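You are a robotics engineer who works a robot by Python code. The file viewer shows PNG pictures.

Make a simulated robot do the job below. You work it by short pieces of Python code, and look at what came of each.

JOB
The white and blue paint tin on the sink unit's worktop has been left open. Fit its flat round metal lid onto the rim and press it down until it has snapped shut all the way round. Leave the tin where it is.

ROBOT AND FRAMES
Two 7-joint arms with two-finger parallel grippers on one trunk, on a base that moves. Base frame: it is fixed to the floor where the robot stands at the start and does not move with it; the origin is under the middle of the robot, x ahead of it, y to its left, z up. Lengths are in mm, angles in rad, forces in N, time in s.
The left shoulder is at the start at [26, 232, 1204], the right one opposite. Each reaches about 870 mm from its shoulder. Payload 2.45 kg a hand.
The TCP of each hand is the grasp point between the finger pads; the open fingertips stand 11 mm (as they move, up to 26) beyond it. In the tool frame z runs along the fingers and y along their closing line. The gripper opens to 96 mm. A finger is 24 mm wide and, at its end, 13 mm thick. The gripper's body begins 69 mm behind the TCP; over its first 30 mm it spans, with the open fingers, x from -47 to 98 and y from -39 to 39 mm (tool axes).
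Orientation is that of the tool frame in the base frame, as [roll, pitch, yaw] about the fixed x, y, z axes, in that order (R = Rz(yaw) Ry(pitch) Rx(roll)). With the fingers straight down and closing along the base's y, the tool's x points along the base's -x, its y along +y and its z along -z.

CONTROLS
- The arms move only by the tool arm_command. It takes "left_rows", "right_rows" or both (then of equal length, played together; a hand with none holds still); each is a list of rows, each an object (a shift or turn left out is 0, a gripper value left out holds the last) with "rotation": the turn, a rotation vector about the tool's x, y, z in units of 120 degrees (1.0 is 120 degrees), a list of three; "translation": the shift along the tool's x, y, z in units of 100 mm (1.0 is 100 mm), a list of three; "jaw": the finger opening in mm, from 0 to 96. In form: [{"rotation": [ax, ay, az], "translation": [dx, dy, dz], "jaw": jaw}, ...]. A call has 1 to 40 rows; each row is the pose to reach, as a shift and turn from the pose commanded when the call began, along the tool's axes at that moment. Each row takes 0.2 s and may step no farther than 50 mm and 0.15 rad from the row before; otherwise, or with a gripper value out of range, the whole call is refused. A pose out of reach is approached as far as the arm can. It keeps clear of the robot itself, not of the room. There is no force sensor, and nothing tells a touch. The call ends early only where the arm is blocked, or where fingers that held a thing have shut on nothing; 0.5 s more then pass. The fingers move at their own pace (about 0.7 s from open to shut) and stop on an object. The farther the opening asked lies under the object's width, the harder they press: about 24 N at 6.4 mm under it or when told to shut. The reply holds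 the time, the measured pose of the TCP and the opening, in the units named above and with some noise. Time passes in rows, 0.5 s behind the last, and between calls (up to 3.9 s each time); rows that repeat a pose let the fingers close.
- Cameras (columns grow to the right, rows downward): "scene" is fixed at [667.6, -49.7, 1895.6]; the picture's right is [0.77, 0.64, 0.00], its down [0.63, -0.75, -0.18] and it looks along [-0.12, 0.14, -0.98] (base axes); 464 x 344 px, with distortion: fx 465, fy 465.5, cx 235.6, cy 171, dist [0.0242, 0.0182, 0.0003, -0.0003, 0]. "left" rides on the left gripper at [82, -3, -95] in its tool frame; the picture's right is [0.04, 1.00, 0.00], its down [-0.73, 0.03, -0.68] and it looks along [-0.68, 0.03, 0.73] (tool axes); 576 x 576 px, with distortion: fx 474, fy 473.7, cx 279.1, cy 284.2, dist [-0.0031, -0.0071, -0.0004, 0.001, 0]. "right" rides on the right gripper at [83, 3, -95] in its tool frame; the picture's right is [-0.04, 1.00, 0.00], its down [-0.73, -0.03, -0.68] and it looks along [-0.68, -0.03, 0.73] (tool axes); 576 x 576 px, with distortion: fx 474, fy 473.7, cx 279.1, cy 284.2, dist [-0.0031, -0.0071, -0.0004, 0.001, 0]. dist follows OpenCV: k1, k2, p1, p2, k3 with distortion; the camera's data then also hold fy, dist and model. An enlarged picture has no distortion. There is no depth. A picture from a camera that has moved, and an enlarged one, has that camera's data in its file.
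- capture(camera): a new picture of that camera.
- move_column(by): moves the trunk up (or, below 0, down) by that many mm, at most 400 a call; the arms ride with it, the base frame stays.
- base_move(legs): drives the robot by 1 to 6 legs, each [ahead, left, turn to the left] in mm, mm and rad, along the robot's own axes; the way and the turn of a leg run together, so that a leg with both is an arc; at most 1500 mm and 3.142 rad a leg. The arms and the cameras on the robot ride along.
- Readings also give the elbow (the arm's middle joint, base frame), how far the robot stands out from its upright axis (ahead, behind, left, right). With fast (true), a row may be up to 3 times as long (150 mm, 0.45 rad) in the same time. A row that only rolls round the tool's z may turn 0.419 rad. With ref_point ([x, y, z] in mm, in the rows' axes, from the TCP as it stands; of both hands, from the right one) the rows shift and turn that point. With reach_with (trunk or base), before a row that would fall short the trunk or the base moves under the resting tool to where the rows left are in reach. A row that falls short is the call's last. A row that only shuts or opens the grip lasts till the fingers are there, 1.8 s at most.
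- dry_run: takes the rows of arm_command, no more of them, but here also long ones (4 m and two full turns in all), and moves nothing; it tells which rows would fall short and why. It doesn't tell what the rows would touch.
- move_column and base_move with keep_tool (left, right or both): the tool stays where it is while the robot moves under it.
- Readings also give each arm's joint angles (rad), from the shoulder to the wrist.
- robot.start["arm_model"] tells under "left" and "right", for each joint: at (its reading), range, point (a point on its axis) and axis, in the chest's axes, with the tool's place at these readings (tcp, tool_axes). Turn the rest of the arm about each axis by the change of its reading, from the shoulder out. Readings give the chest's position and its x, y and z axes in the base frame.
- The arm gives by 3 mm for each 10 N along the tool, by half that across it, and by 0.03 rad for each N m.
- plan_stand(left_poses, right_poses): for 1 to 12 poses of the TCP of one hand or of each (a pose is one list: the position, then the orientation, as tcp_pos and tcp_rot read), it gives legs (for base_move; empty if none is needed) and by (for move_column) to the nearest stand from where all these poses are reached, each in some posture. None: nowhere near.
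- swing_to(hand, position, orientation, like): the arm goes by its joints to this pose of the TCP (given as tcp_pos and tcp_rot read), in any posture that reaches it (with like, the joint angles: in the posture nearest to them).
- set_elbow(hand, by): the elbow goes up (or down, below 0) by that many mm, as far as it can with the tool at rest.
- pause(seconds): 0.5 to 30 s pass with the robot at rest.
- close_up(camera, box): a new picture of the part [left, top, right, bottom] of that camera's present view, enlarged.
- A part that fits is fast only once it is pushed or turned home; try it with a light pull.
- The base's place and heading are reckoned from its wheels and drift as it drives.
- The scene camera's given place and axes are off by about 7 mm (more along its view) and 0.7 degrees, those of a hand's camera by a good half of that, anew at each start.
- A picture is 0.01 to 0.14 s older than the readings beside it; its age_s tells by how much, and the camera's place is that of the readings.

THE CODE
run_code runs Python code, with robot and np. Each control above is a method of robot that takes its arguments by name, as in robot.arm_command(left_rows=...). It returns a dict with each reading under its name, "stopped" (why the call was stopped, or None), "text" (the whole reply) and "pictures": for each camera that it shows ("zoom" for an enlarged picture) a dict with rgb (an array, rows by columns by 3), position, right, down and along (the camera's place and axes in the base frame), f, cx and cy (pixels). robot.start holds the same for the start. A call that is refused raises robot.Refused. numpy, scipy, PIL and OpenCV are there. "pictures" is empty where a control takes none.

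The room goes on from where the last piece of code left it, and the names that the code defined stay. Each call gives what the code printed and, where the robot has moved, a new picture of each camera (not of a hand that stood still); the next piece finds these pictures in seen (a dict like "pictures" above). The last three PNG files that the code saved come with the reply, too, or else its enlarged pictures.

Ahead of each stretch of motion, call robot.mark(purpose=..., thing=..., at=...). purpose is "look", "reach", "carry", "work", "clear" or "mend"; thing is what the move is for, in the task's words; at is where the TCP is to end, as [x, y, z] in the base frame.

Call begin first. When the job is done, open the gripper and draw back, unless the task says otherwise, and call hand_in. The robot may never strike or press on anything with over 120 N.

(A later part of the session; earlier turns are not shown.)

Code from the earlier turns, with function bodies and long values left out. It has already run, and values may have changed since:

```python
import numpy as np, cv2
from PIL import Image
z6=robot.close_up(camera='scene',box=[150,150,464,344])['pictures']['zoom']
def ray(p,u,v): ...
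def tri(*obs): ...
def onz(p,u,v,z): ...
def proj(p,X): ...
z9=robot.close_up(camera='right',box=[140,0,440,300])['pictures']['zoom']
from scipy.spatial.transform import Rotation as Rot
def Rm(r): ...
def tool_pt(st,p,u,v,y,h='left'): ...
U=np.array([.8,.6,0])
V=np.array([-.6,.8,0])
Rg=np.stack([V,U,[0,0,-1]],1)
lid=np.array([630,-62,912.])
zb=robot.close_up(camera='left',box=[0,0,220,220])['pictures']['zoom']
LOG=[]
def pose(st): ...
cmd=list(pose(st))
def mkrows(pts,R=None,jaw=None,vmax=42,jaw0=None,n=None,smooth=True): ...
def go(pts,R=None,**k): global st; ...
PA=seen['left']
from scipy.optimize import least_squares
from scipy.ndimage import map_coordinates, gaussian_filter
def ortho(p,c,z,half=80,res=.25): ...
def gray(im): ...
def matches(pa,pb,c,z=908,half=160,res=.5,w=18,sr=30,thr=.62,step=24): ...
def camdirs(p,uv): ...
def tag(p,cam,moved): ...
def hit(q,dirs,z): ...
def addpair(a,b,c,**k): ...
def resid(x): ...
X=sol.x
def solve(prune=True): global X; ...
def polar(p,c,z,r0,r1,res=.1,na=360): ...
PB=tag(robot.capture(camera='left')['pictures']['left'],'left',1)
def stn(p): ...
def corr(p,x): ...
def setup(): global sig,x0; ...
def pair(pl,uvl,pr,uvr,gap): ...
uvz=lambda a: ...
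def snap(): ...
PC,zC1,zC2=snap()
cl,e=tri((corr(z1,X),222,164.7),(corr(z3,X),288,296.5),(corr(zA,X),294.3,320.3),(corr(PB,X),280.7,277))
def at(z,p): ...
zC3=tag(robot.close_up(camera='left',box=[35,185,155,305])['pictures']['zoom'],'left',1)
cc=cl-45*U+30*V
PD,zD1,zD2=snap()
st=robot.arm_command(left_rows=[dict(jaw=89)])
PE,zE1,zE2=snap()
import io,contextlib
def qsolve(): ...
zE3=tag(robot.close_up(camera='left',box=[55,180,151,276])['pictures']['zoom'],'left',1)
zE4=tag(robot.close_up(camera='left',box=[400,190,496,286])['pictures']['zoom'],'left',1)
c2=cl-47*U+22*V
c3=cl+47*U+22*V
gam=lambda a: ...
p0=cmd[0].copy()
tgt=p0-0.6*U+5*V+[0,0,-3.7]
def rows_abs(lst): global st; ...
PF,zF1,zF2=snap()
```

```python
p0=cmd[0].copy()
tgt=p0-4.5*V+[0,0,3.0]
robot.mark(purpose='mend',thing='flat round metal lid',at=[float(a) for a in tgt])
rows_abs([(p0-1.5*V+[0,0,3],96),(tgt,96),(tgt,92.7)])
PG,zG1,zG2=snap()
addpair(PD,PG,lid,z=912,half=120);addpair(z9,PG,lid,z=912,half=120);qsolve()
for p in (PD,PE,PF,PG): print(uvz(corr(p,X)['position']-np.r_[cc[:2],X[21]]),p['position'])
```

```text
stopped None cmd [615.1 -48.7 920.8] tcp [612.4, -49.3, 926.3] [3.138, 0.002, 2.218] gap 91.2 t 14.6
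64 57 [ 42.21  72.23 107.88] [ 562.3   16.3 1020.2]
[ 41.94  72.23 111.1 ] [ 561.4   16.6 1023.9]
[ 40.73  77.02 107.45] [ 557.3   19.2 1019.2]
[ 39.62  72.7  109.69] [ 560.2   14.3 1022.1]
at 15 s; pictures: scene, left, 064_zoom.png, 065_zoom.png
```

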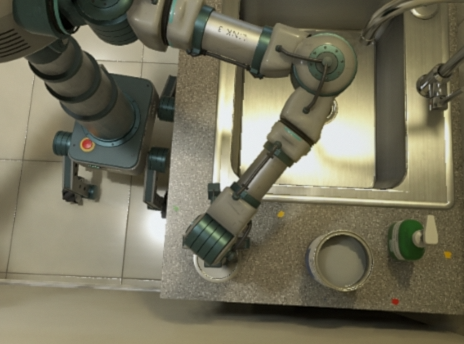

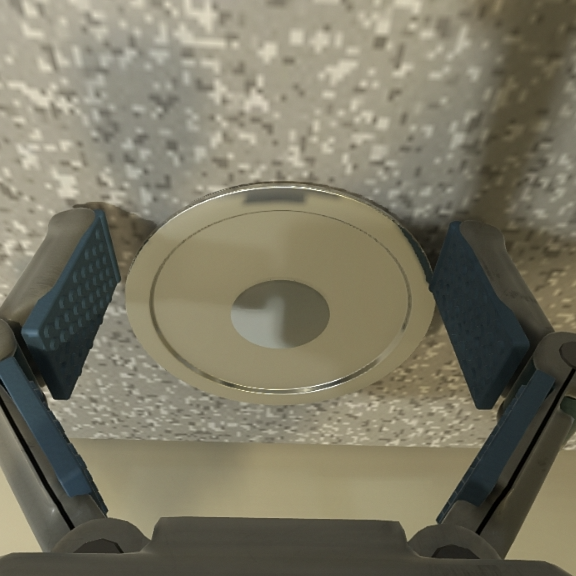

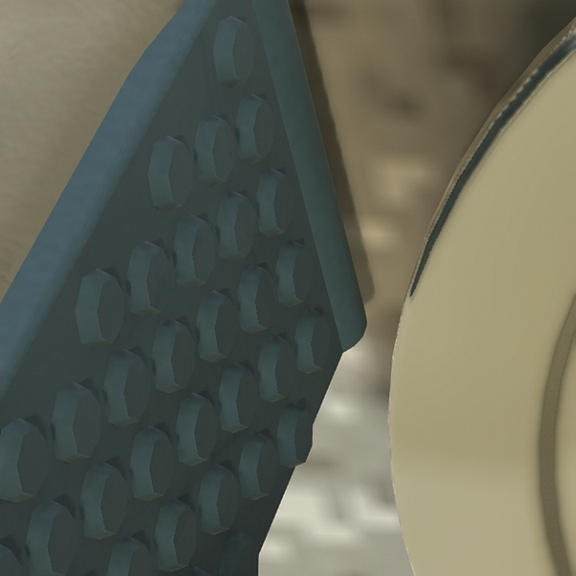

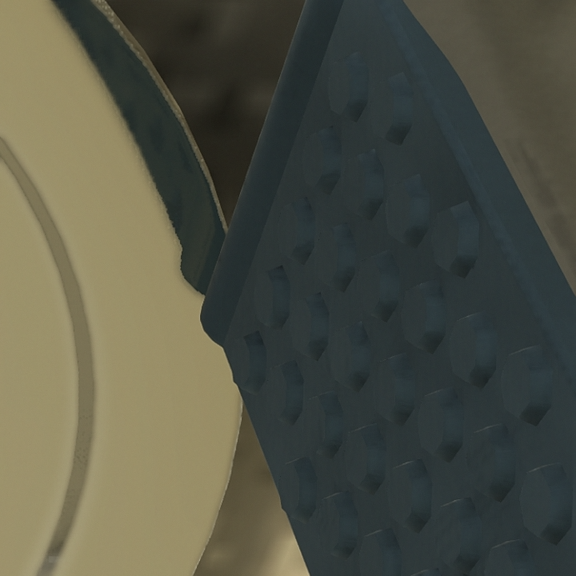

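```python
def fitcirc(p,c,z,r,w=1.5,mask=None,it=3,sign=0):
    c=np.array(c[:2],float)
    for k in range(it):
        im=polar(p,c,z,r-w,r+w,.05,360).astype(float);g=np.gradient(gaussian_filter(im,(2,1,0)),axis=0)
        g=np.linalg.norm(g,axis=2) if sign==0 else sign*g.sum(2)
        rr=r-w+.05*g.argmax(0);a=np.radians(np.arange(360));ok=np.ones(360,bool) if mask is None else mask(np.arange(360))
        f=least_squares(lambda q:(q[0]+q[1]*np.cos(a)+q[2]*np.sin(a)-rr)[ok],[r,0,0],loss='cauchy',f_scale=.1)
        r=f.x[0];c=c+f.x[1]*U[:2]+f.x[2]*V[:2];w=max(.7,w*.6)
    return np.r_[c,z],r,np.median(np.abs(f.fun))
ZW=X[21]
for n,p,uv in (('A',PA,(172,150)),('B',PB,(280.7,277)),('C',PC,(273,318)),('D',PD,(272.5,314)),('E',PE,(272,305)),('F',PF,(274,327)),('G',PG,(280,318))):
    q=corr(p,X);c,r_,e=fitcirc(q,onz(q,*uv,ZW+2.07),ZW+2.07,16)
    print(n,uvz(c-cl)[:2],round(r_,2),round(e,2),'cam',uvz(q['position']-np.r_[cl[:2],ZW]))
for (pl,pr,l_,r_,g) in ((zC1,zC2,(315,357),(256,346),96),(zD1,zD2,(309,354),(256,346),96),(zE1,zE2,(401,313),(168,302),88.3),(zF1,zF2,(311,354),(254,346),96),(zG1,zG2,(366,328),(201,319),91.2)):
    a,b=pair(corr(pl,X),l_,corr(pr,X),r_,g+1);print(g,uvz(a-np.r_[cl[:2],X[21]]),uvz(b-np.r_[cl[:2],X[21]]))
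```

```text
A [-0.09  0.23] 16.22 0.05 cam [ 47.24 108.59 214.24]
B [-0.03  0.21] 16.24 0.0 cam [ -5.76 108.84 125.1 ]
C [-0.07 -0.11] 16.24 0.05 cam [ -2.91 110.98 107.15]
D [-0.47 -6.87] 16.25 0.01 cam [ -2.79 102.23 107.88]
E [-0.72 -7.15] 16.27 0.0 cam [ -3.06 102.23 111.1 ]
F [-0.79 -7.08] 16.25 0.04 cam [ -4.27 107.02 107.45]
G [  0.32 -10.07] 16.25 0.05 cam [ -5.38 102.7  109.69]
96 [-48.    13.91   4.17] [48.99 14.81  4.17]
96 [-48.38   5.9    4.84] [48.61  6.68  4.84]
88.3 [-44.46   5.84   5.53] [44.84  6.47  5.53]
96 [-49.41  10.85   3.92] [47.58 11.57  3.92]
91.2 [-47.68   6.7    4.99] [44.52  7.1   4.99]
at 15 s; pictures: none, as the robot has not moved
```

```python
for p,uvs in ((z9,[(153,298),(300,186),(520,8)]),(z6,[(16,274),(24,160),(34,10)]),(zb,[(10,530),(300,305),(560,100)])):
    print([uvz(onz(corr(p,X),*uv,ZW)) for uv in uvs])
print('lid',uvz(cl))
p0=cmd[0].copy()
tgt=p0+0.9*U-34.8*V;tgt[2]=934.8
robot.mark(purpose='reach',thing='flat round metal lid',at=[float(a) for a in tgt])
d=tgt-p0;d[2]=0
rows_abs([(p0+[0,0,12],None),(p0+.2*d+[0,0,24],70),(p0+.6*d+[0,0,30],44),(p0+.9*d+[0,0,28],44),(tgt+[0,0,7],44),(tgt+[0,0,2],44),(tgt,44)])
PH=tag(robot.capture(camera='left')['pictures']['left'],'left',1)
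addpair(PD,PH,lid,z=912,half=120);addpair(z9,PH,lid,z=912,half=120);qsolve();ZW=X[21]
print(uvz(corr(PH,X)['position']-np.r_[cl[:2],ZW]))
```

```text
[array([ 349.05, -518.41,  911.76]), array([ 351.78, -426.54,  911.76]), array([ 351.76, -312.54,  911.76])]
[array([ 351.42, -519.71,  911.76]), array([ 351.59, -364.24,  911.76]), array([ 351.05, -144.62,  911.76])]
[array([ 349.85, -369.58,  911.76]), array([ 352.06, -229.64,  911.76]), array([ 353.01, -130.69,  911.76])]
lid [ 461.98 -425.81  913.57]
stopped None cmd [636.7 -76.  934.8] tcp [634.2, -75.6, 937.3] [3.14, 0.002, 2.217] gap 43.8 t 16.2
11 35 [ -3.06  67.67 122.47]
at 16 s; pictures: scene, left
```

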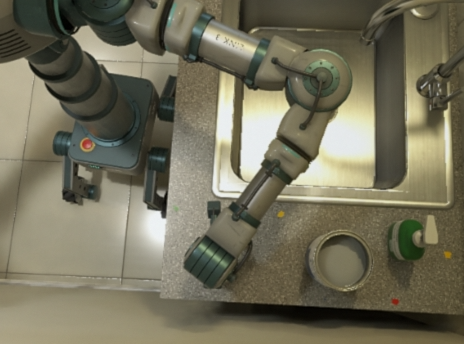

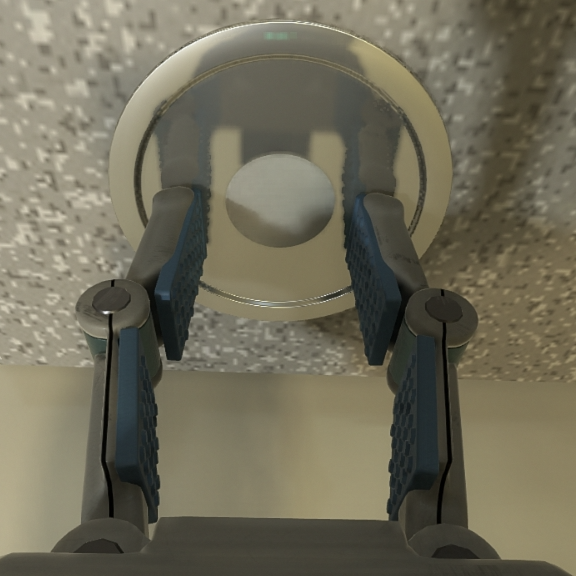

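```python
pS=cmd[0].copy()
pEnd=pS+(365.5-462.3+6)*U+(6+6)*V+[0,0,-1.5]
Rz=lambda a:Rot.from_rotvec([0,0,a]).as_matrix()
R2=Rz(np.pi/2)@Rg
print(robot.dry_run(left_rows=mkrows([pEnd-35*U],R2)[0])['text'])
robot.mark(purpose='work',thing='flat round metal lid',at=[float(a) for a in pEnd])
mid=pS+(pEnd-pS)*.45;mid[2]=pEnd[2]
go([pS+(mid-pS)*.04+[0,0,-1.5],mid],Rz(np.pi/2*.5)@Rg,smooth=False)
PI=tag(robot.capture(camera='left')['pictures']['left'],'left',1)
print(st['left_joint angles'])
```

```text
every row is in reach
stopped None cmd [600.8 -96.2 933.3] tcp [599.1, -95.5, 937.4] [-3.139, 0.001, 3.0] gap 44.2 elbow [597.2, 220.9, 1196.3] t 18.1
[1.56, 1.391, -1.696, 1.993, 1.492, -1.419, 1.525]
at 18 s; pictures: scene, left
```

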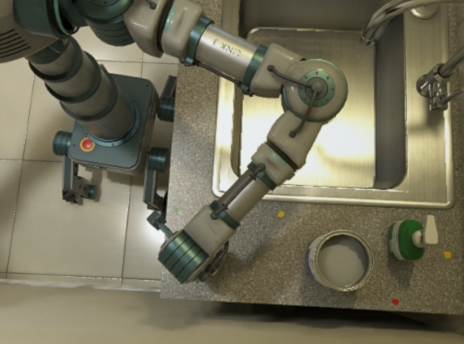

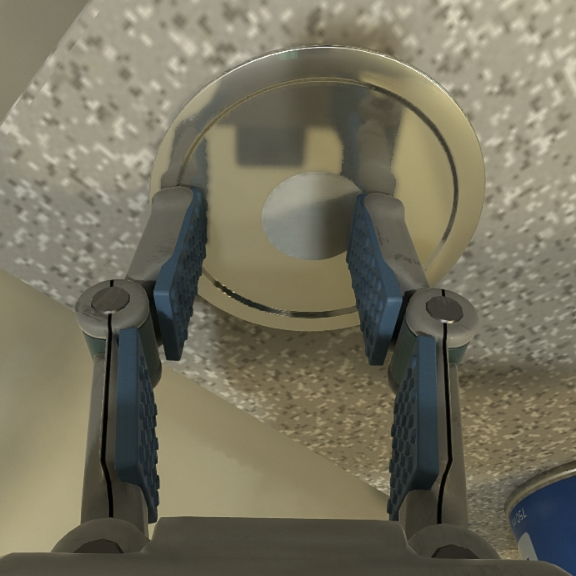

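```python
def reg(p,c,refs=None):
    for a in (refs or (z9,z6)): addpair(a,p,c,z=912,half=130)
    qsolve();return corr(p,X)
q=reg(PI,cl-30*U);ZW=X[21]
c,r_,e=fitcirc(q,onz(q,313,219,ZW+2.07),ZW+2.07,16.25);print(uvz(c),r_,e,uvz(cmd[0]),uvz(q['position']))
off=c-cmd[0];off[2]=0
bias=np.array(st['left_tcp_pos'])-cmd[0];bias[2]=0
off2=Rz(np.pi/4)@(off-bias)+bias
pEnd=366*U-428*V-off2;pEnd[2]=932.5;print(uvz(pEnd))
robot.mark(purpose='work',thing='flat round metal lid',at=[float(a) for a in pEnd])
go([pEnd],R2)
PJ=tag(robot.capture(camera='left')['pictures']['left'],'left',1)
print(st['left_joint angles'])
```

```text
47 45 [ 428.85 -427.01  913.89] 16.23992577919523 0.05062673211516788 [ 422.93 -437.43  933.3 ] [ 360.85 -378.54 1034.3 ]
[ 368.35 -440.69  932.5 ]
stopped None cmd [ 559.1 -131.5  932.5] tcp [557.6, -129.8, 938.0] [3.141, 0.0, -2.498] gap 44.2 elbow [600.4, 182.0, 1191.2] t 20.1
[1.517, 1.274, -1.646, 2.03, 1.475, -1.443, 2.464]
at 20 s; pictures: scene, left
```

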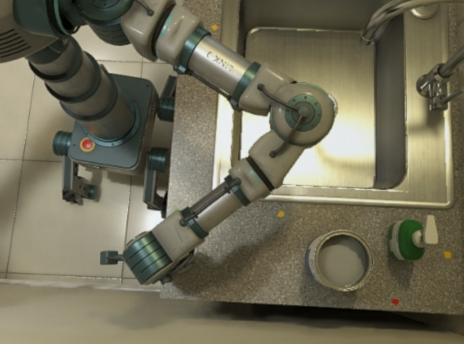

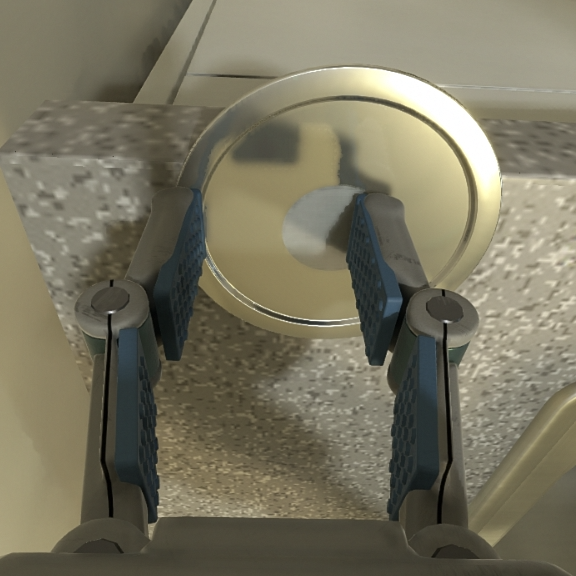

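```python
q=reg(PJ,cl-40*U);ZW=X[21]
c,r_,e=fitcirc(q,onz(q,334,231,ZW+2.07),ZW+2.07,16.25,mask=lambda a:(a>165)|(a<15));print(uvz(c),r_,e,uvz(cmd[0]),uvz(q['position']))
c,r_,e=fitcirc(q,c,ZW+3.3,49.4,mask=lambda a:((a>50)&(a<225))|(a>320));print(uvz(c),r_,e)
Image.fromarray(ortho(q,c,ZW,half=90,res=.2)).save('o.png')
zJ1=tag(robot.close_up(camera='left',box=[60,80,200,220])['pictures']['zoom'],'left',1)
zJ2=tag(robot.close_up(camera='left',box=[456,100,576,220])['pictures']['zoom'],'left',1)
Image.fromarray(np.hstack([zJ1['rgb'],zJ2['rgb']])).save('o2.png')
print([uvz(onz(q,*uv,ZW)) for uv in ((40,154),(170,160),(540,176))])
```

```text
27 44 [ 370.32 -421.96  913.91] 16.252638383160676 0.046168943683319696 [ 368.35 -440.69  932.5 ] [ 283.45 -442.64 1034.1 ]
[ 370.43 -421.87  915.14] 49.44567773179649 0.05849197449173715
[array([ 348.65, -506.9 ,  911.84]), array([ 349.11, -470.68,  911.84]), array([ 349.96, -364.21,  911.84])]
at 20 s; pictures: o.png, o2.png
```

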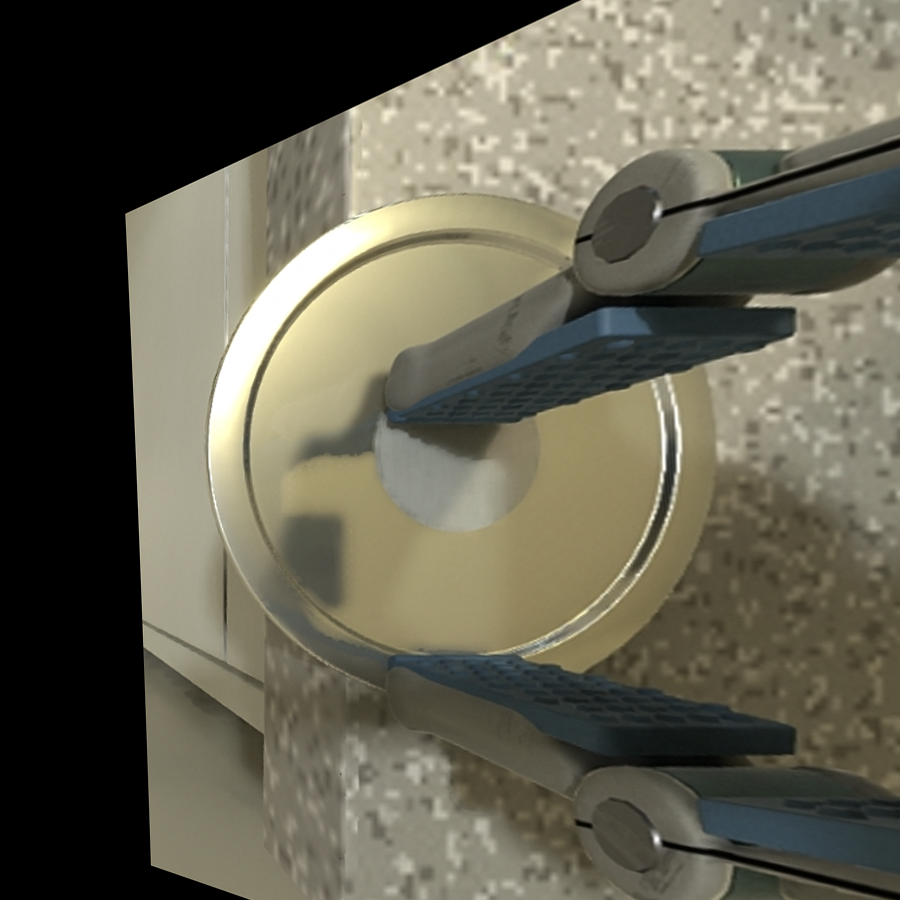

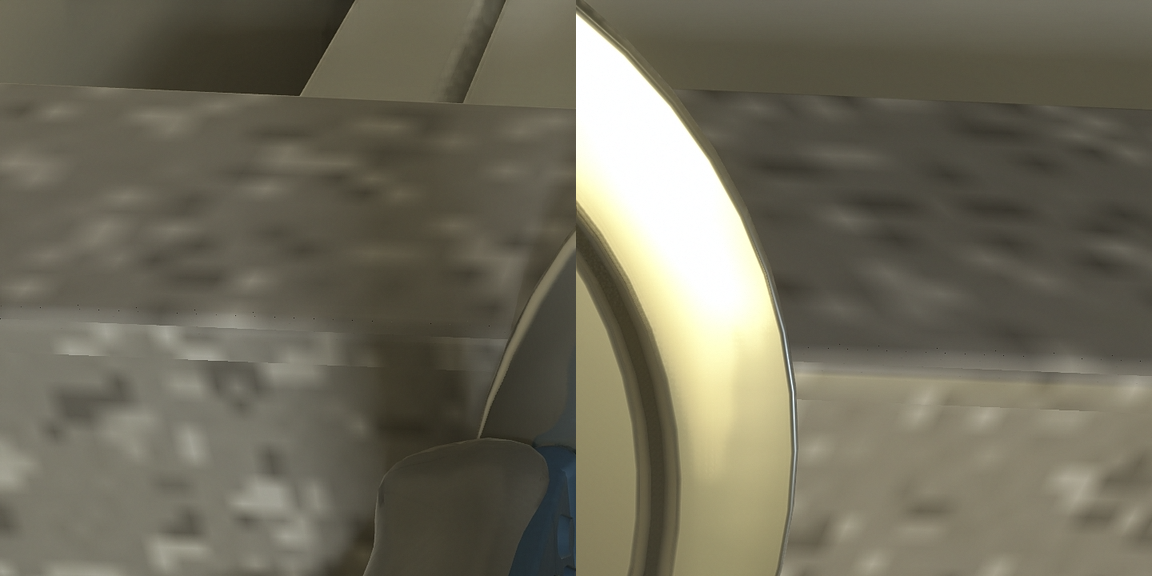

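```python
p0=cmd[0].copy();p1=p0-8.5*U
robot.mark(purpose='work',thing='flat round metal lid',at=[float(a) for a in p1])
rows_abs([(p0-4*U,None),(p1,None)])
PK=tag(robot.capture(camera='left')['pictures']['left'],'left',1)
q=reg(PK,cl-40*U,(PJ,z9));ZW=X[21]
c,r_,e=fitcirc(q,onz(q,334,231,ZW+2.07),ZW+2.07,16.25,w=2.5,mask=lambda a:(a>165)|(a<15));print(uvz(c),r_,e,uvz(cmd[0]),uvz(q['position']))
cl2,r_,e=fitcirc(q,c,ZW+3.3,49.4,mask=lambda a:((a>50)&(a<225))|(a>320));print(uvz(cl2),r_,e)
```

```text
stopped None cmd [ 552.3 -136.6  932.5] tcp [553.2, -135.0, 938.2] [-3.141, 0.0, -2.494] gap 44.2 t 20.9
81 25 [ 361.83 -422.2   913.83] 16.249777895037674 0.046096489275271324 [ 359.85 -440.69  932.5 ] [ 275.09 -443.25 1033.98]
[ 361.94 -422.12  915.06] 49.4208788035212 0.10052520806978293
at 21 s; pictures: scene, left
```

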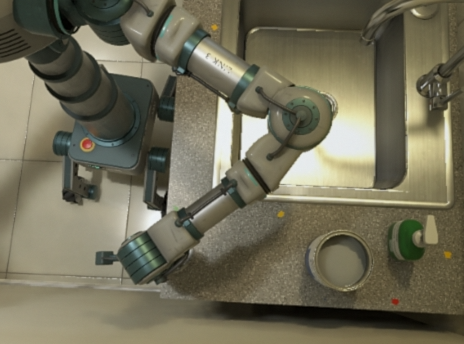

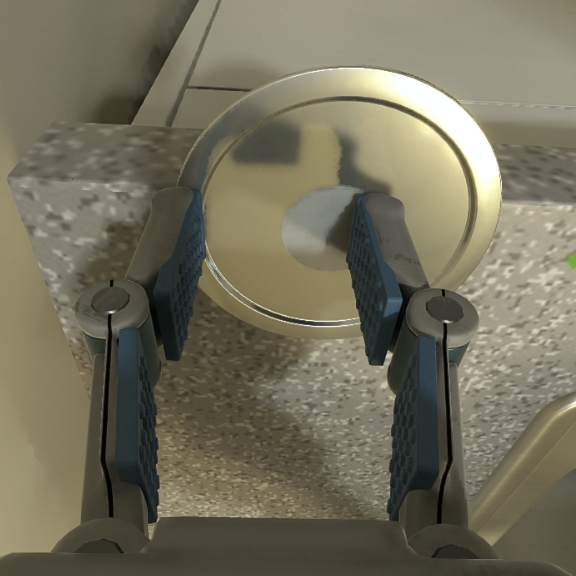

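```python
p0=cmd[0].copy();d=-27*U+17.6*V;p1=p0+d;p1[2]=927.5
robot.mark(purpose='reach',thing='flat round metal lid',at=[float(a) for a in p1])
rows_abs([(p0+[0,0,5],None),(p0+[0,0,12],None),(p0+.3*d+[0,0,14],65),(p0+.7*d+[0,0,12],90),(p0+.95*d+[0,0,7],96),(p1+[0,0,5],96),(p1,96)])
PL=tag(robot.capture(camera='left')['pictures']['left'],'left',1)
q=reg(PL,cl-40*U,(PK,z9));ZW=X[21]
def report(p):
    q=corr(p,X)
    c,r_,e=fitcirc(q,cl2,X[21]+2.07,16.25,w=3);print('lid',uvz(c),r_,e,'cmd',uvz(cmd[0]),'cam',uvz(q['position']),X[21])
    a,b=pair(corr(at(zF1,p),X),(311,354),corr(at(zF2,p),X),(254,346),97);print(uvz(a-c),uvz(b-c))
report(PL)
```

```text
stopped None cmd [ 520.1 -138.8  927.5] tcp [518.6, -139.8, 930.0] [3.138, -0.002, -2.493] gap 95.6 t 22.6
76 62 lid [ 360.64 -421.87  913.73] 16.21936547561673 0.035831248274531546 cmd [ 332.85 -423.09  927.5 ] cam [ 246.73 -426.25 1025.39] 911.6556112352516
[-17.78 -48.94   8.13] [-18.49  48.06   8.13]
at 23 s; pictures: scene, left
```

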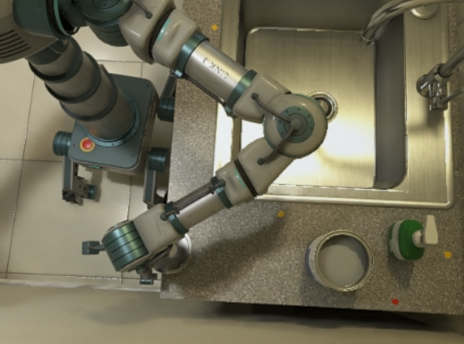

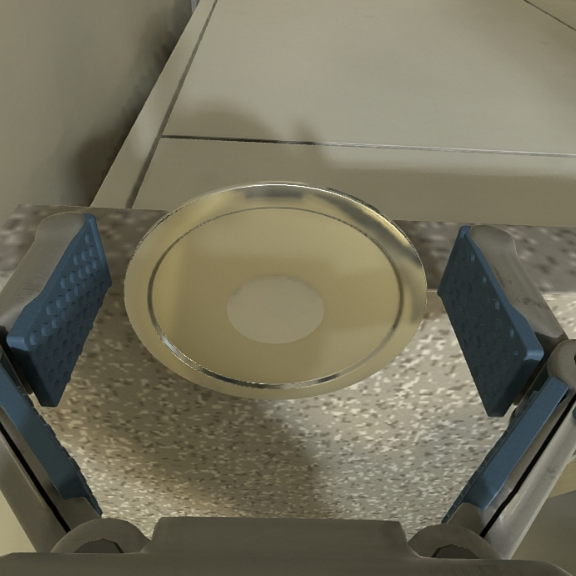

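```python
p0=cmd[0].copy();p1=p0+0.4*V-0.7*U+[0,0,-10.3];p2=p1+3.8*U
robot.mark(purpose='reach',thing='flat round metal lid',at=[float(a) for a in p2])
rows_abs([(p1+[0,0,5],96),(p1,96),(p2,96)])
PM,zM1,zM2=snap()
q=reg(PM,cl-40*U,(PL,z9));report(PM)
```

```text
stopped None cmd [ 522.4 -136.6  917.2] tcp [520.2, -136.4, 919.4] [3.138, -0.004, -2.493] gap 95.6 t 23.6
37 21 lid [ 362.67 -421.78  913.9 ] 15.127494039025752 0.42236156555398363 cmd [ 335.95 -422.69  917.2 ] cam [ 250.05 -426.1  1015.24] 911.8297827218198
[-16.58 -48.83  -2.32] [-17.4   48.17  -2.32]
at 24 s; pictures: scene, left, 087_zoom.png, 088_zoom.png
```

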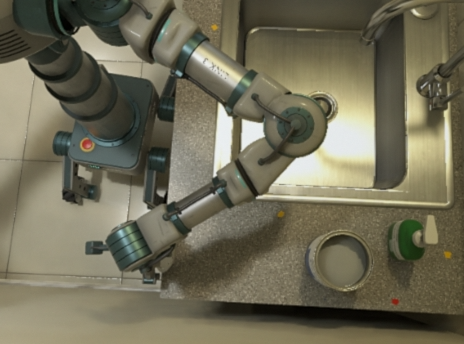

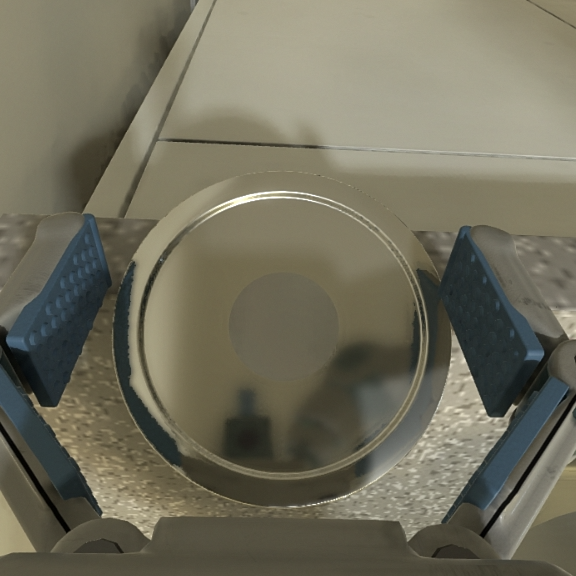

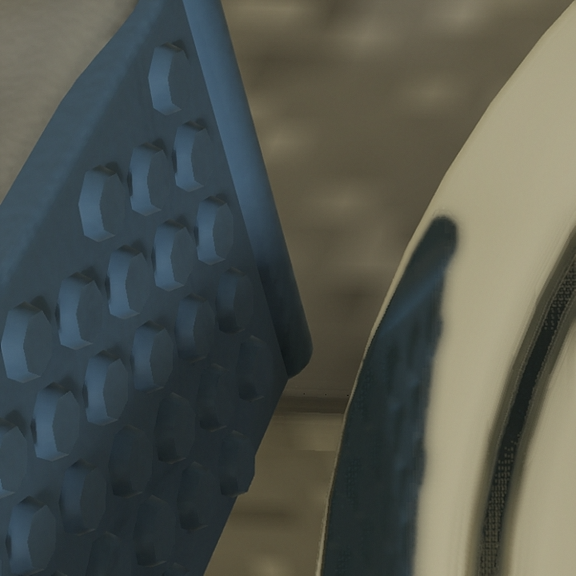

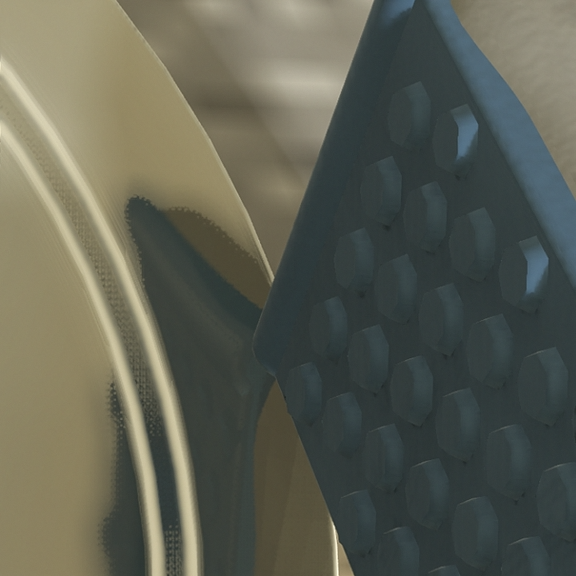

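```python
def lidframe(t):
    return Rot.from_rotvec(t[3]*U+t[4]*V).as_matrix()@np.stack([U,V,[0,0,1]],1)
def circ(t,r,h=0,n=360):
    a=np.arange(n)*2*np.pi/n;F=lidframe(t)
    return t[:3]+np.c_[r*np.cos(a),r*np.sin(a),np.full(n,h)]@F.T
def radial(q,t,uv,h):
    F=lidframe(t);d=camdirs(q,uv)@q['R'].T@F;o=(q['position']-t[:3])@F
    return np.linalg.norm((o+d*((h-o[2])/d[:,2])[:,None])[:,:2],axis=1)
def edges(q,t,r,h,w,mask=None):
    rr=np.arange(r-w,r+w,.05);uv=np.array([proj(q,circ(t,a,h)) for a in rr]).astype(np.float32)
    im=cv2.remap(q['rgb'],uv[...,0],uv[...,1],cv2.INTER_CUBIC).astype(float)
    g=np.linalg.norm(np.gradient(gaussian_filter(im,(2,1,0)),axis=0),axis=2);k=g.argmax(0)
    out=uv[k,np.arange(360)];ok=(out>3).all(1)&(out<np.array(q['rgb'].shape[1::-1])-4).all(1)
    if mask is not None: ok&=mask(np.arange(360))
    return out[ok]
def fitlid(q,t,uv0=None):
    t=np.array(t,float)
    if uv0 is not None: t=least_squares(lambda t:radial(q,t,uv0,0)-49.4,t).x
    for w in (1.5,.9,.6):
        e1=edges(q,t,49.4,0,w);e2=edges(q,t,16.25,-1.23,w+.3)
        f=least_squares(lambda t:np.r_[radial(q,t,e1,0)-49.4,radial(q,t,e2,-1.23)-16.25],t,loss='cauchy',f_scale=.1);t=f.x
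    print('lid',uvz(t[:3]),'tilt about U,V',np.degrees(t[3:]).round(2),'err',np.median(np.abs(f.fun)).round(3));return t
q=corr(PM,X)
tM=fitlid(q,np.r_[355*U-420*V+[0,0,920],0,-.7],[(283,171),(112,340),(285,506),(451,340),(160,222),(165,461),(405,455),(400,218)])
cpts=circ(tM,49.4)
a,b=pair(corr(zM1,X),(312,354),corr(zM2,X),(254,346),97);print('corners',uvz(a),uvz(b))
F=lidframe(tM);print('in lid frame',(a-tM[:3])@F,(b-tM[:3])@F)
for v_ in (-470,-420,-370):print('edge',(348.2*U+v_*V+[0,0,X[21]]-tM[:3])@F)
im=PM['rgb'].copy()
for r_,h in((49.4,0),(16.25,-1.23)):
    for u_,v_ in proj(q,circ(tM,r_,h,60)):cv2.circle(im,(int(round(u_)),int(round(v_))),1,(255,0,0),-1)
Image.fromarray(im).save('o.png')
zs=tag(robot.close_up(camera='scene',box=[115,205,215,295])['pictures']['zoom'],'scene',0);Image.fromarray(zs['rgb']).save('o2.png')
```

```text
lid [ 354.79 -420.82  922.98] tilt about U,V [  4.19 -43.89] err 0.269
corners [ 346.78 -471.56  911.74] [ 346.1  -374.56  911.74]
in lid frame [-12.2105 -51.1444   0.8311] [-15.286   45.6242  -5.1174]
edge [-11.1635 -49.62    -0.1937]
edge [-12.497    0.2526  -3.502 ]
edge [-13.8305  50.1252  -6.8103]
at 24 s; pictures: o.png, o2.png
```

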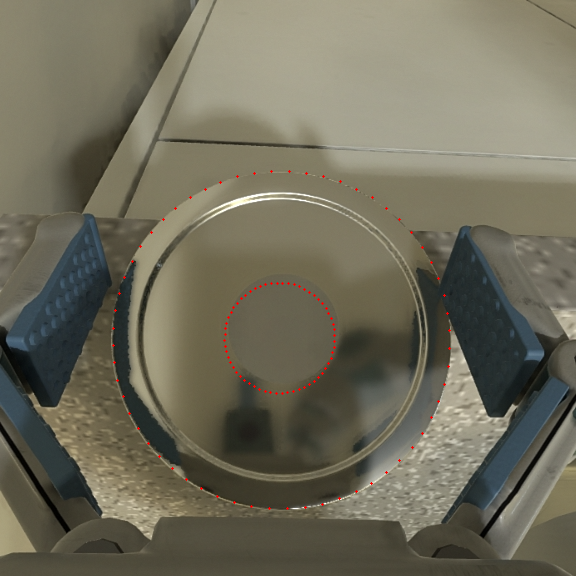

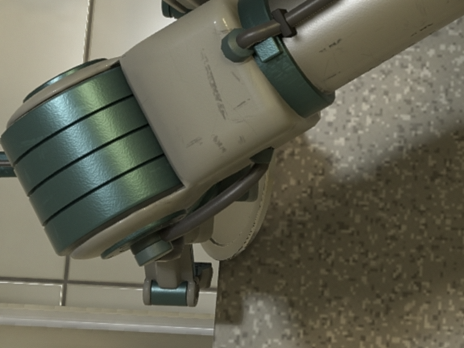

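```python
def fit2(q,t,uv1,uv2):
    return least_squares(lambda t:np.r_[radial(q,t,uv1,0)-49.4,radial(q,t,uv2,-1.23)-16.25],t).x
t=fit2(q,tM,[(283,171),(112,340),(285,506),(451,340),(160,222),(165,461),(405,455),(400,218)],[(284,272),(229,327),(284,381),(340,327)]);print(uvz(t[:3]),np.degrees(t[3:]))
tM=fitlid(q,t)
F=lidframe(tM);print('in lid frame',(a-tM[:3])@F,(b-tM[:3])@F)
for v_ in (-470,-420,-370):print('edge',(348.2*U+v_*V+[0,0,X[21]]-tM[:3])@F)
def show(p,t,name='o.png'):
    q=corr(p,X);im=p['rgb'].copy()
    for r_,h in((49.4,0),(16.25,-1.23)):
        for u_,v_ in proj(q,circ(t,r_,h,60)):cv2.circle(im,(int(round(u_)),int(round(v_))),1,(255,0,0),-1)
    Image.fromarray(im).save(name)
show(PM,tM);show(zs,tM,'o2.png')
p2_=robot.capture(camera='left')['pictures']['left'];print(np.abs(gaussian_filter(p2_['rgb'].astype(float)-PM['rgb'],(1,1,0))).max())
print(fitlid(corr(tag(seen['left'],'left',1),X),tM) if 'left' in seen else None)
```

```text
[ 351.58 -419.39  920.44] [ -0.0764 -56.6211]
lid [ 352.13 -419.7   920.78] tilt about U,V [  0.13 -55.54] err 0.057
in lid frame [-10.4371 -51.8714  -0.6023] [-10.9173  45.1267  -0.227 ]
edge [ -9.5589 -50.3123  -1.7283]
edge [-9.6087 -0.3124 -1.8229]
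edge [-9.6585 49.6875 -1.9175]
75.24448490099492
lid [ 352.44 -420.55  920.53] tilt about U,V [  0.08 -56.26] err 0.054
[ 534.2816 -124.9728  920.5307    0.0014   -0.9819]
at 24 s; pictures: o.png, o2.png
```

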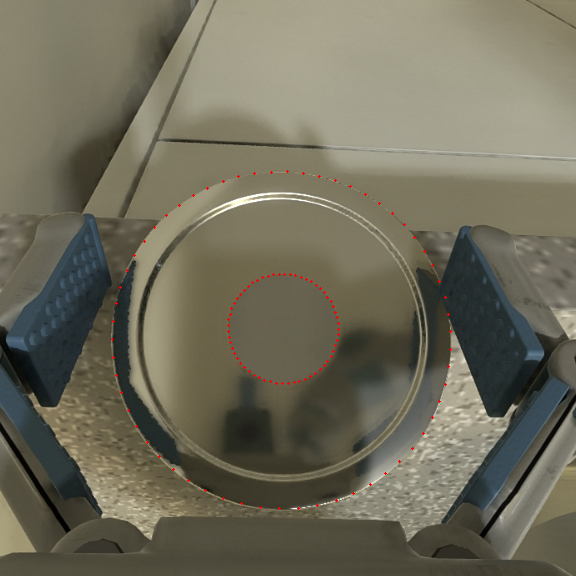

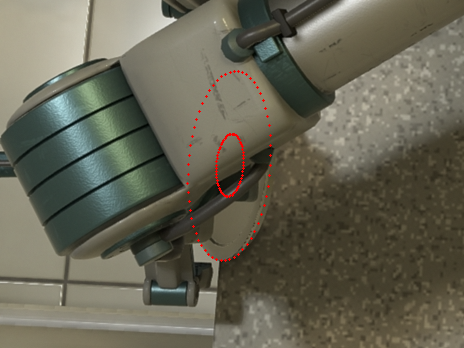

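```python
PN=tag(robot.capture(camera='left')['pictures']['left'],'left',1)
print(PM['position'],PN['position'])
t1=fitlid(corr(at(PN,PM),X),tM)
zN2=tag(robot.close_up(camera='left',box=[395,235,491,331])['pictures']['zoom'],'left',1)
zN1=tag(robot.close_up(camera='left',box=[60,225,156,321])['pictures']['zoom'],'left',1)
Image.fromarray(np.vstack([np.hstack([zM1['rgb'],zM2['rgb']]),np.hstack([zN1['rgb'],zN2['rgb']])])).save('o.png')
```

```text
[ 457.5 -190.5 1015.7] [ 457.6 -190.5 1015.6]
lid [ 351.72 -419.56  920.31] tilt about U,V [  0.14 -56.25] err 0.052
at 24 s; pictures: o.png
```

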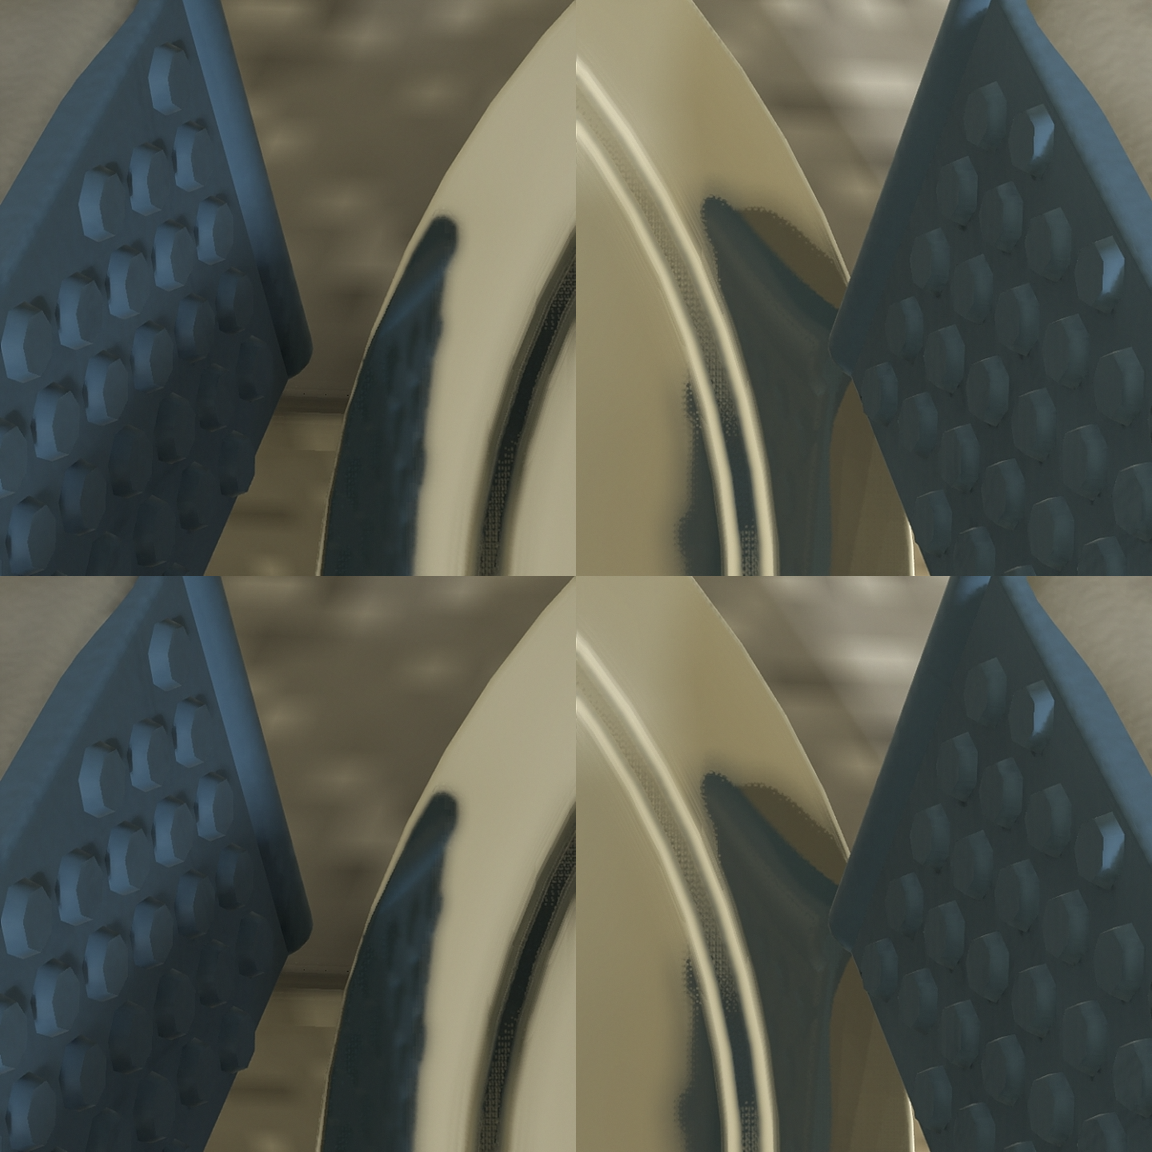

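```python
p0=cmd[0].copy();p1=p0+3.2*U+[0,0,5.0]
robot.mark(purpose='mend',thing='flat round metal lid',at=[float(a) for a in p1])
rows_abs([(p0+1.3*U+[0,0,1.3],None),(p0+2.5*U+[0,0,3.2],None),(p1,None)])
PO,zO1,zO2=snap()
```

```text
stopped None cmd [ 524.9 -134.7  922.2] tcp [522.8, -133.7, 924.7] [3.138, -0.002, -2.493] gap 95.6 t 24.7
at 25 s; pictures: scene, left, 097_zoom.png, 098_zoom.png
```

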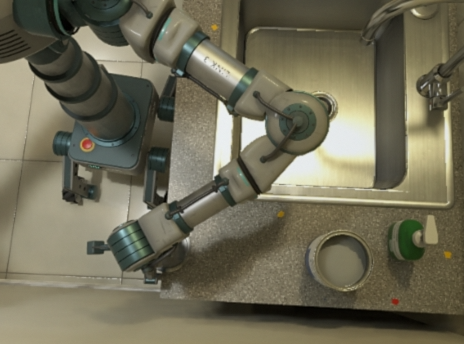

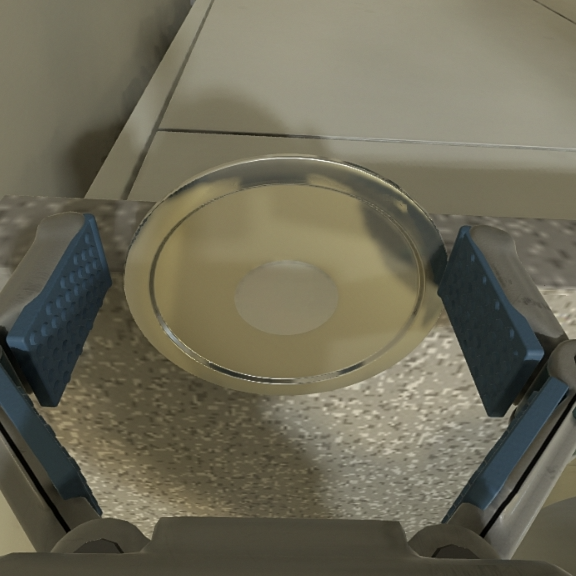

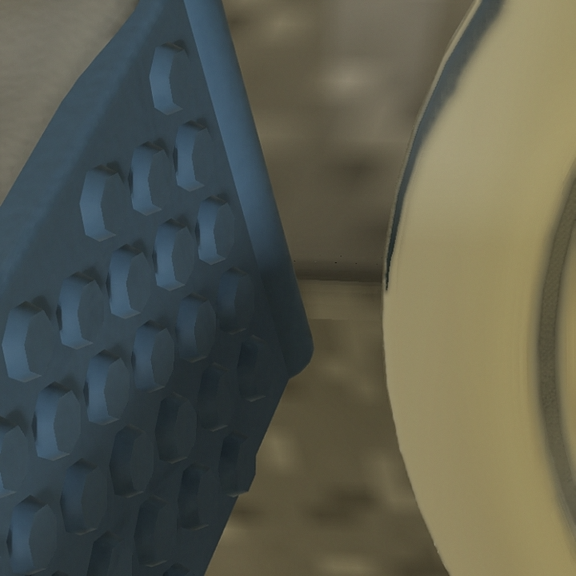

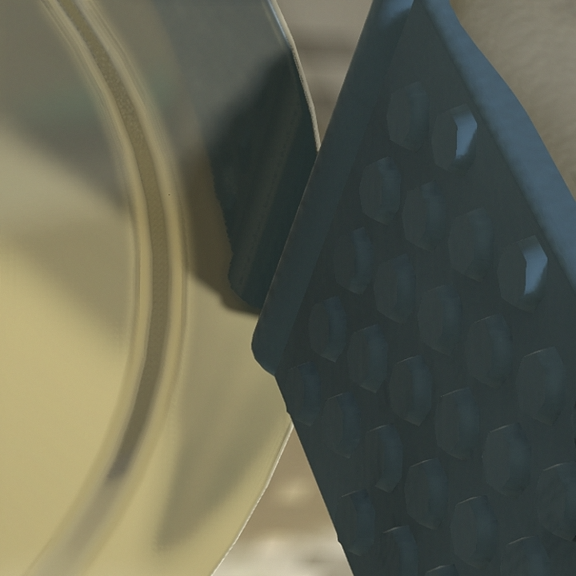

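```python
PO,zO1,zO2=snap()
q=reg(PO,cl-40*U,(PL,z9));ZW=X[21]
c=onz(q,286,300,ZW+2.07)
tO=fitlid(q,np.r_[c+[0,0,1.2],0,0]);print(ZW,uvz(q['position']),uvz(cmd[0]))
for g in (95.8,97,98):
    a,b=pair(corr(zO1,X),(313,354),corr(zO2,X),(252,346),g);print(g,uvz(a-tO[:3]),uvz(b-tO[:3]))
zO3=tag(robot.close_up(camera='left',box=[400,200,496,296])['pictures']['zoom'],'left',1)
Image.fromarray(gam(np.hstack([zO2['rgb'],zO3['rgb'],zG2['rgb']]))).save('o.png')
```

```text
143 61 lid [ 357.73 -418.09  915.27] tilt about U,V [-0.04 -0.03] err 0.059
912.0250070370174 [ 254.31 -425.36 1020.83] [ 339.15 -422.69  922.2 ]
95.8 [ -8.34 -51.35   3.02] [-9.11 44.45  3.02]
97 [ -7.15 -51.9    1.73] [-7.93 45.1   1.73]
98 [ -6.16 -52.36   0.66] [-6.95 45.64  0.66]
at 25 s; pictures: o.png
```

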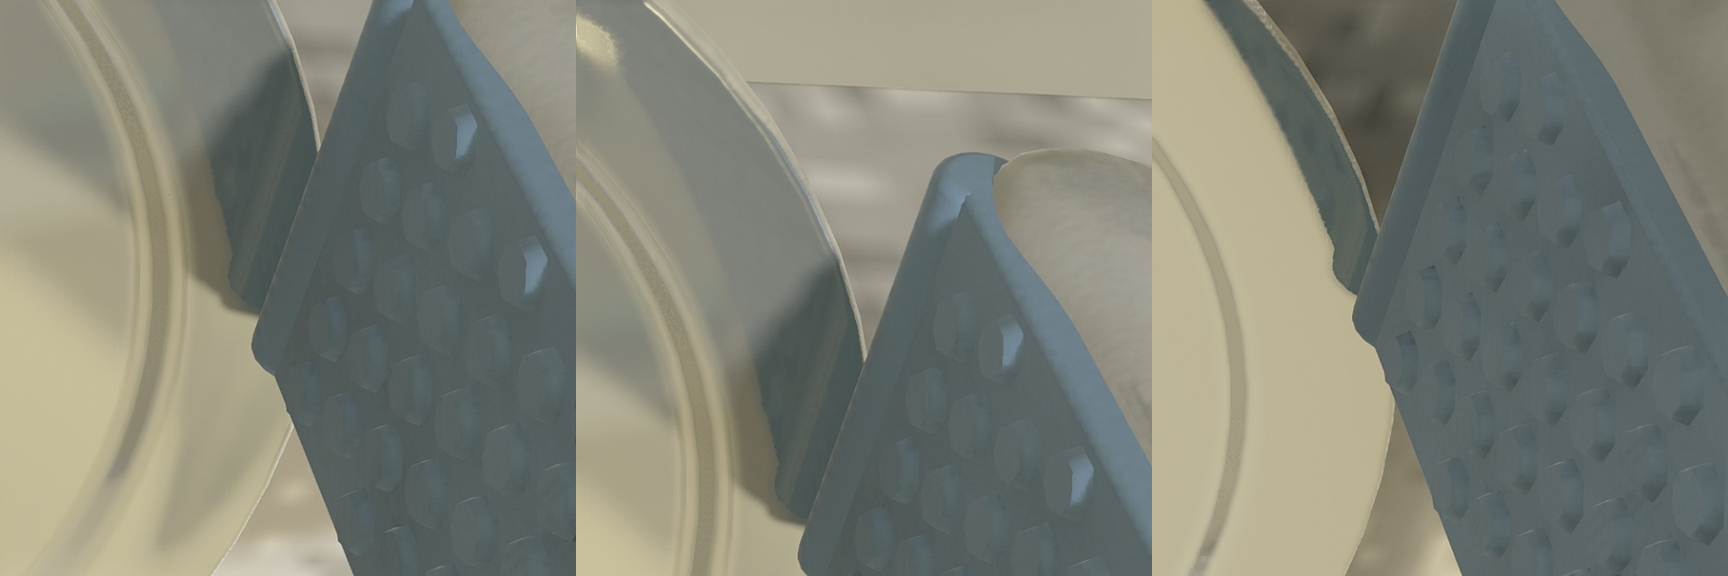

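```python
p0=cmd[0].copy();pb=p0-21*U+3.3*V;pb[2]=917.0;p2=pb+14.5*U
robot.mark(purpose='mend',thing='flat round metal lid',at=[float(a) for a in p2])
rows_abs([(p0+[0,0,4],None),(p0-9*U+2*V+[0,0,5],None),(pb+[0,0,8],None),(pb+[0,0,2],None),(pb+2*U,None),(pb+9*U,None),(p2,None)])
PP,zP1,zP2=snap()
q=reg(PP,cl-40*U,(PO,z9));ZW=X[21]
tP=fitlid(q,tO+np.r_[1*U,0,0]);print(ZW,uvz(q['position']),uvz(cmd[0]))
a,b=pair(corr(zP1,X),(313,354),corr(zP2,X),(252,346),96.5);print(uvz(a-tP[:3]),uvz(b-tP[:3]))
```

```text
stopped None cmd [ 517.8 -135.9  917. ] tcp [516.3, -135.2, 919.6] [3.138, -0.004, -2.493] gap 95.6 t 26.4
114 41 lid [ 360.72 -418.21  915.36] tilt about U,V [1.64 0.54] err 0.264
912.0116508966713 [ 246.67 -421.39 1015.12] [ 332.65 -419.39  917.  ]
[-18.37 -47.71  -3.64] [-19.15  48.78  -3.64]
at 26 s; pictures: scene, left, 106_zoom.png, 107_zoom.png
```

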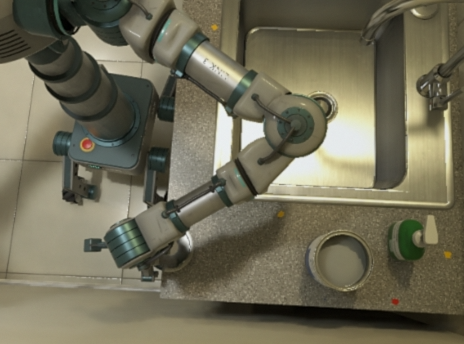

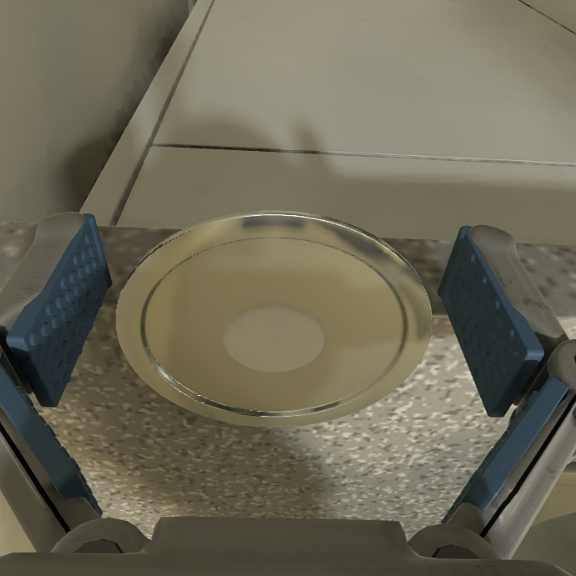

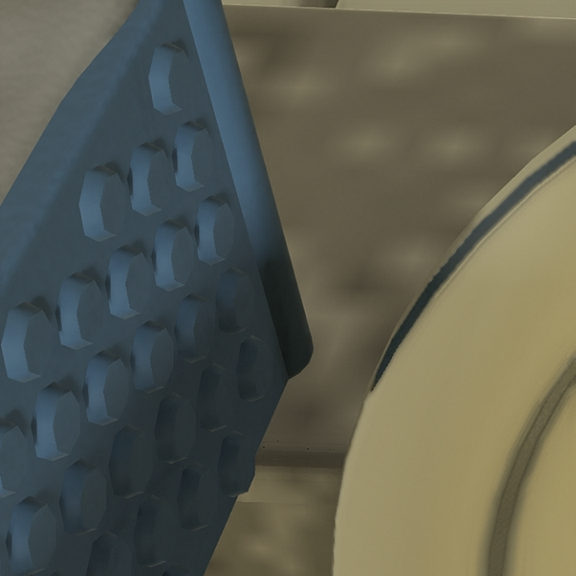

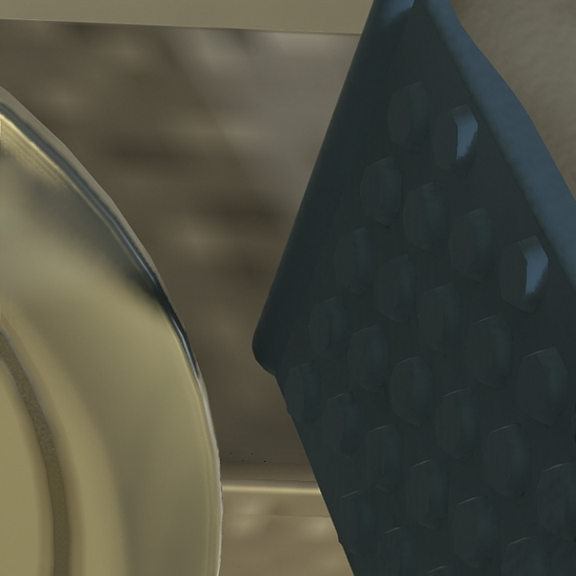

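```python
tP=fitlid(q,np.r_[onz(q,274,342,ZW+2.07)+[0,0,1.2],0,0]);print(uvz(a-tP[:3]),uvz(b-tP[:3]))
p0=cmd[0].copy()
robot.mark(purpose='reach',thing='flat round metal lid',at=[float(a) for a in p0+[0,0,1.4]])
rows_abs([(p0+[0,0,.7],92.5),(p0+[0,0,1.4],92.5)])
PQ,zQ1,zQ2=snap()
q=reg(PQ,cl-40*U,(PP,z9));ZW=X[21]
tQ=fitlid(q,tP);print(ZW,uvz(q['position']),uvz(cmd[0]))
```

```text
lid [ 362.74 -417.6   915.29] tilt about U,V [-0.04 -0.18] err 0.053
[-20.39 -48.33  -3.56] [-21.18  48.17  -3.56]
stopped None cmd [ 517.8 -135.9  918.4] tcp [514.4, -133.7, 920.8] [3.137, -0.004, -2.493] gap 93.0 t 27.1
111 38 lid [ 361.48 -418.51  918.31] tilt about U,V [1.25 2.27] err 0.28
912.1022722345763 [ 247.82 -420.66 1016.73] [ 332.65 -419.39  918.4 ]
at 27 s; pictures: scene, 111_zoom.png, 112_zoom.png
```

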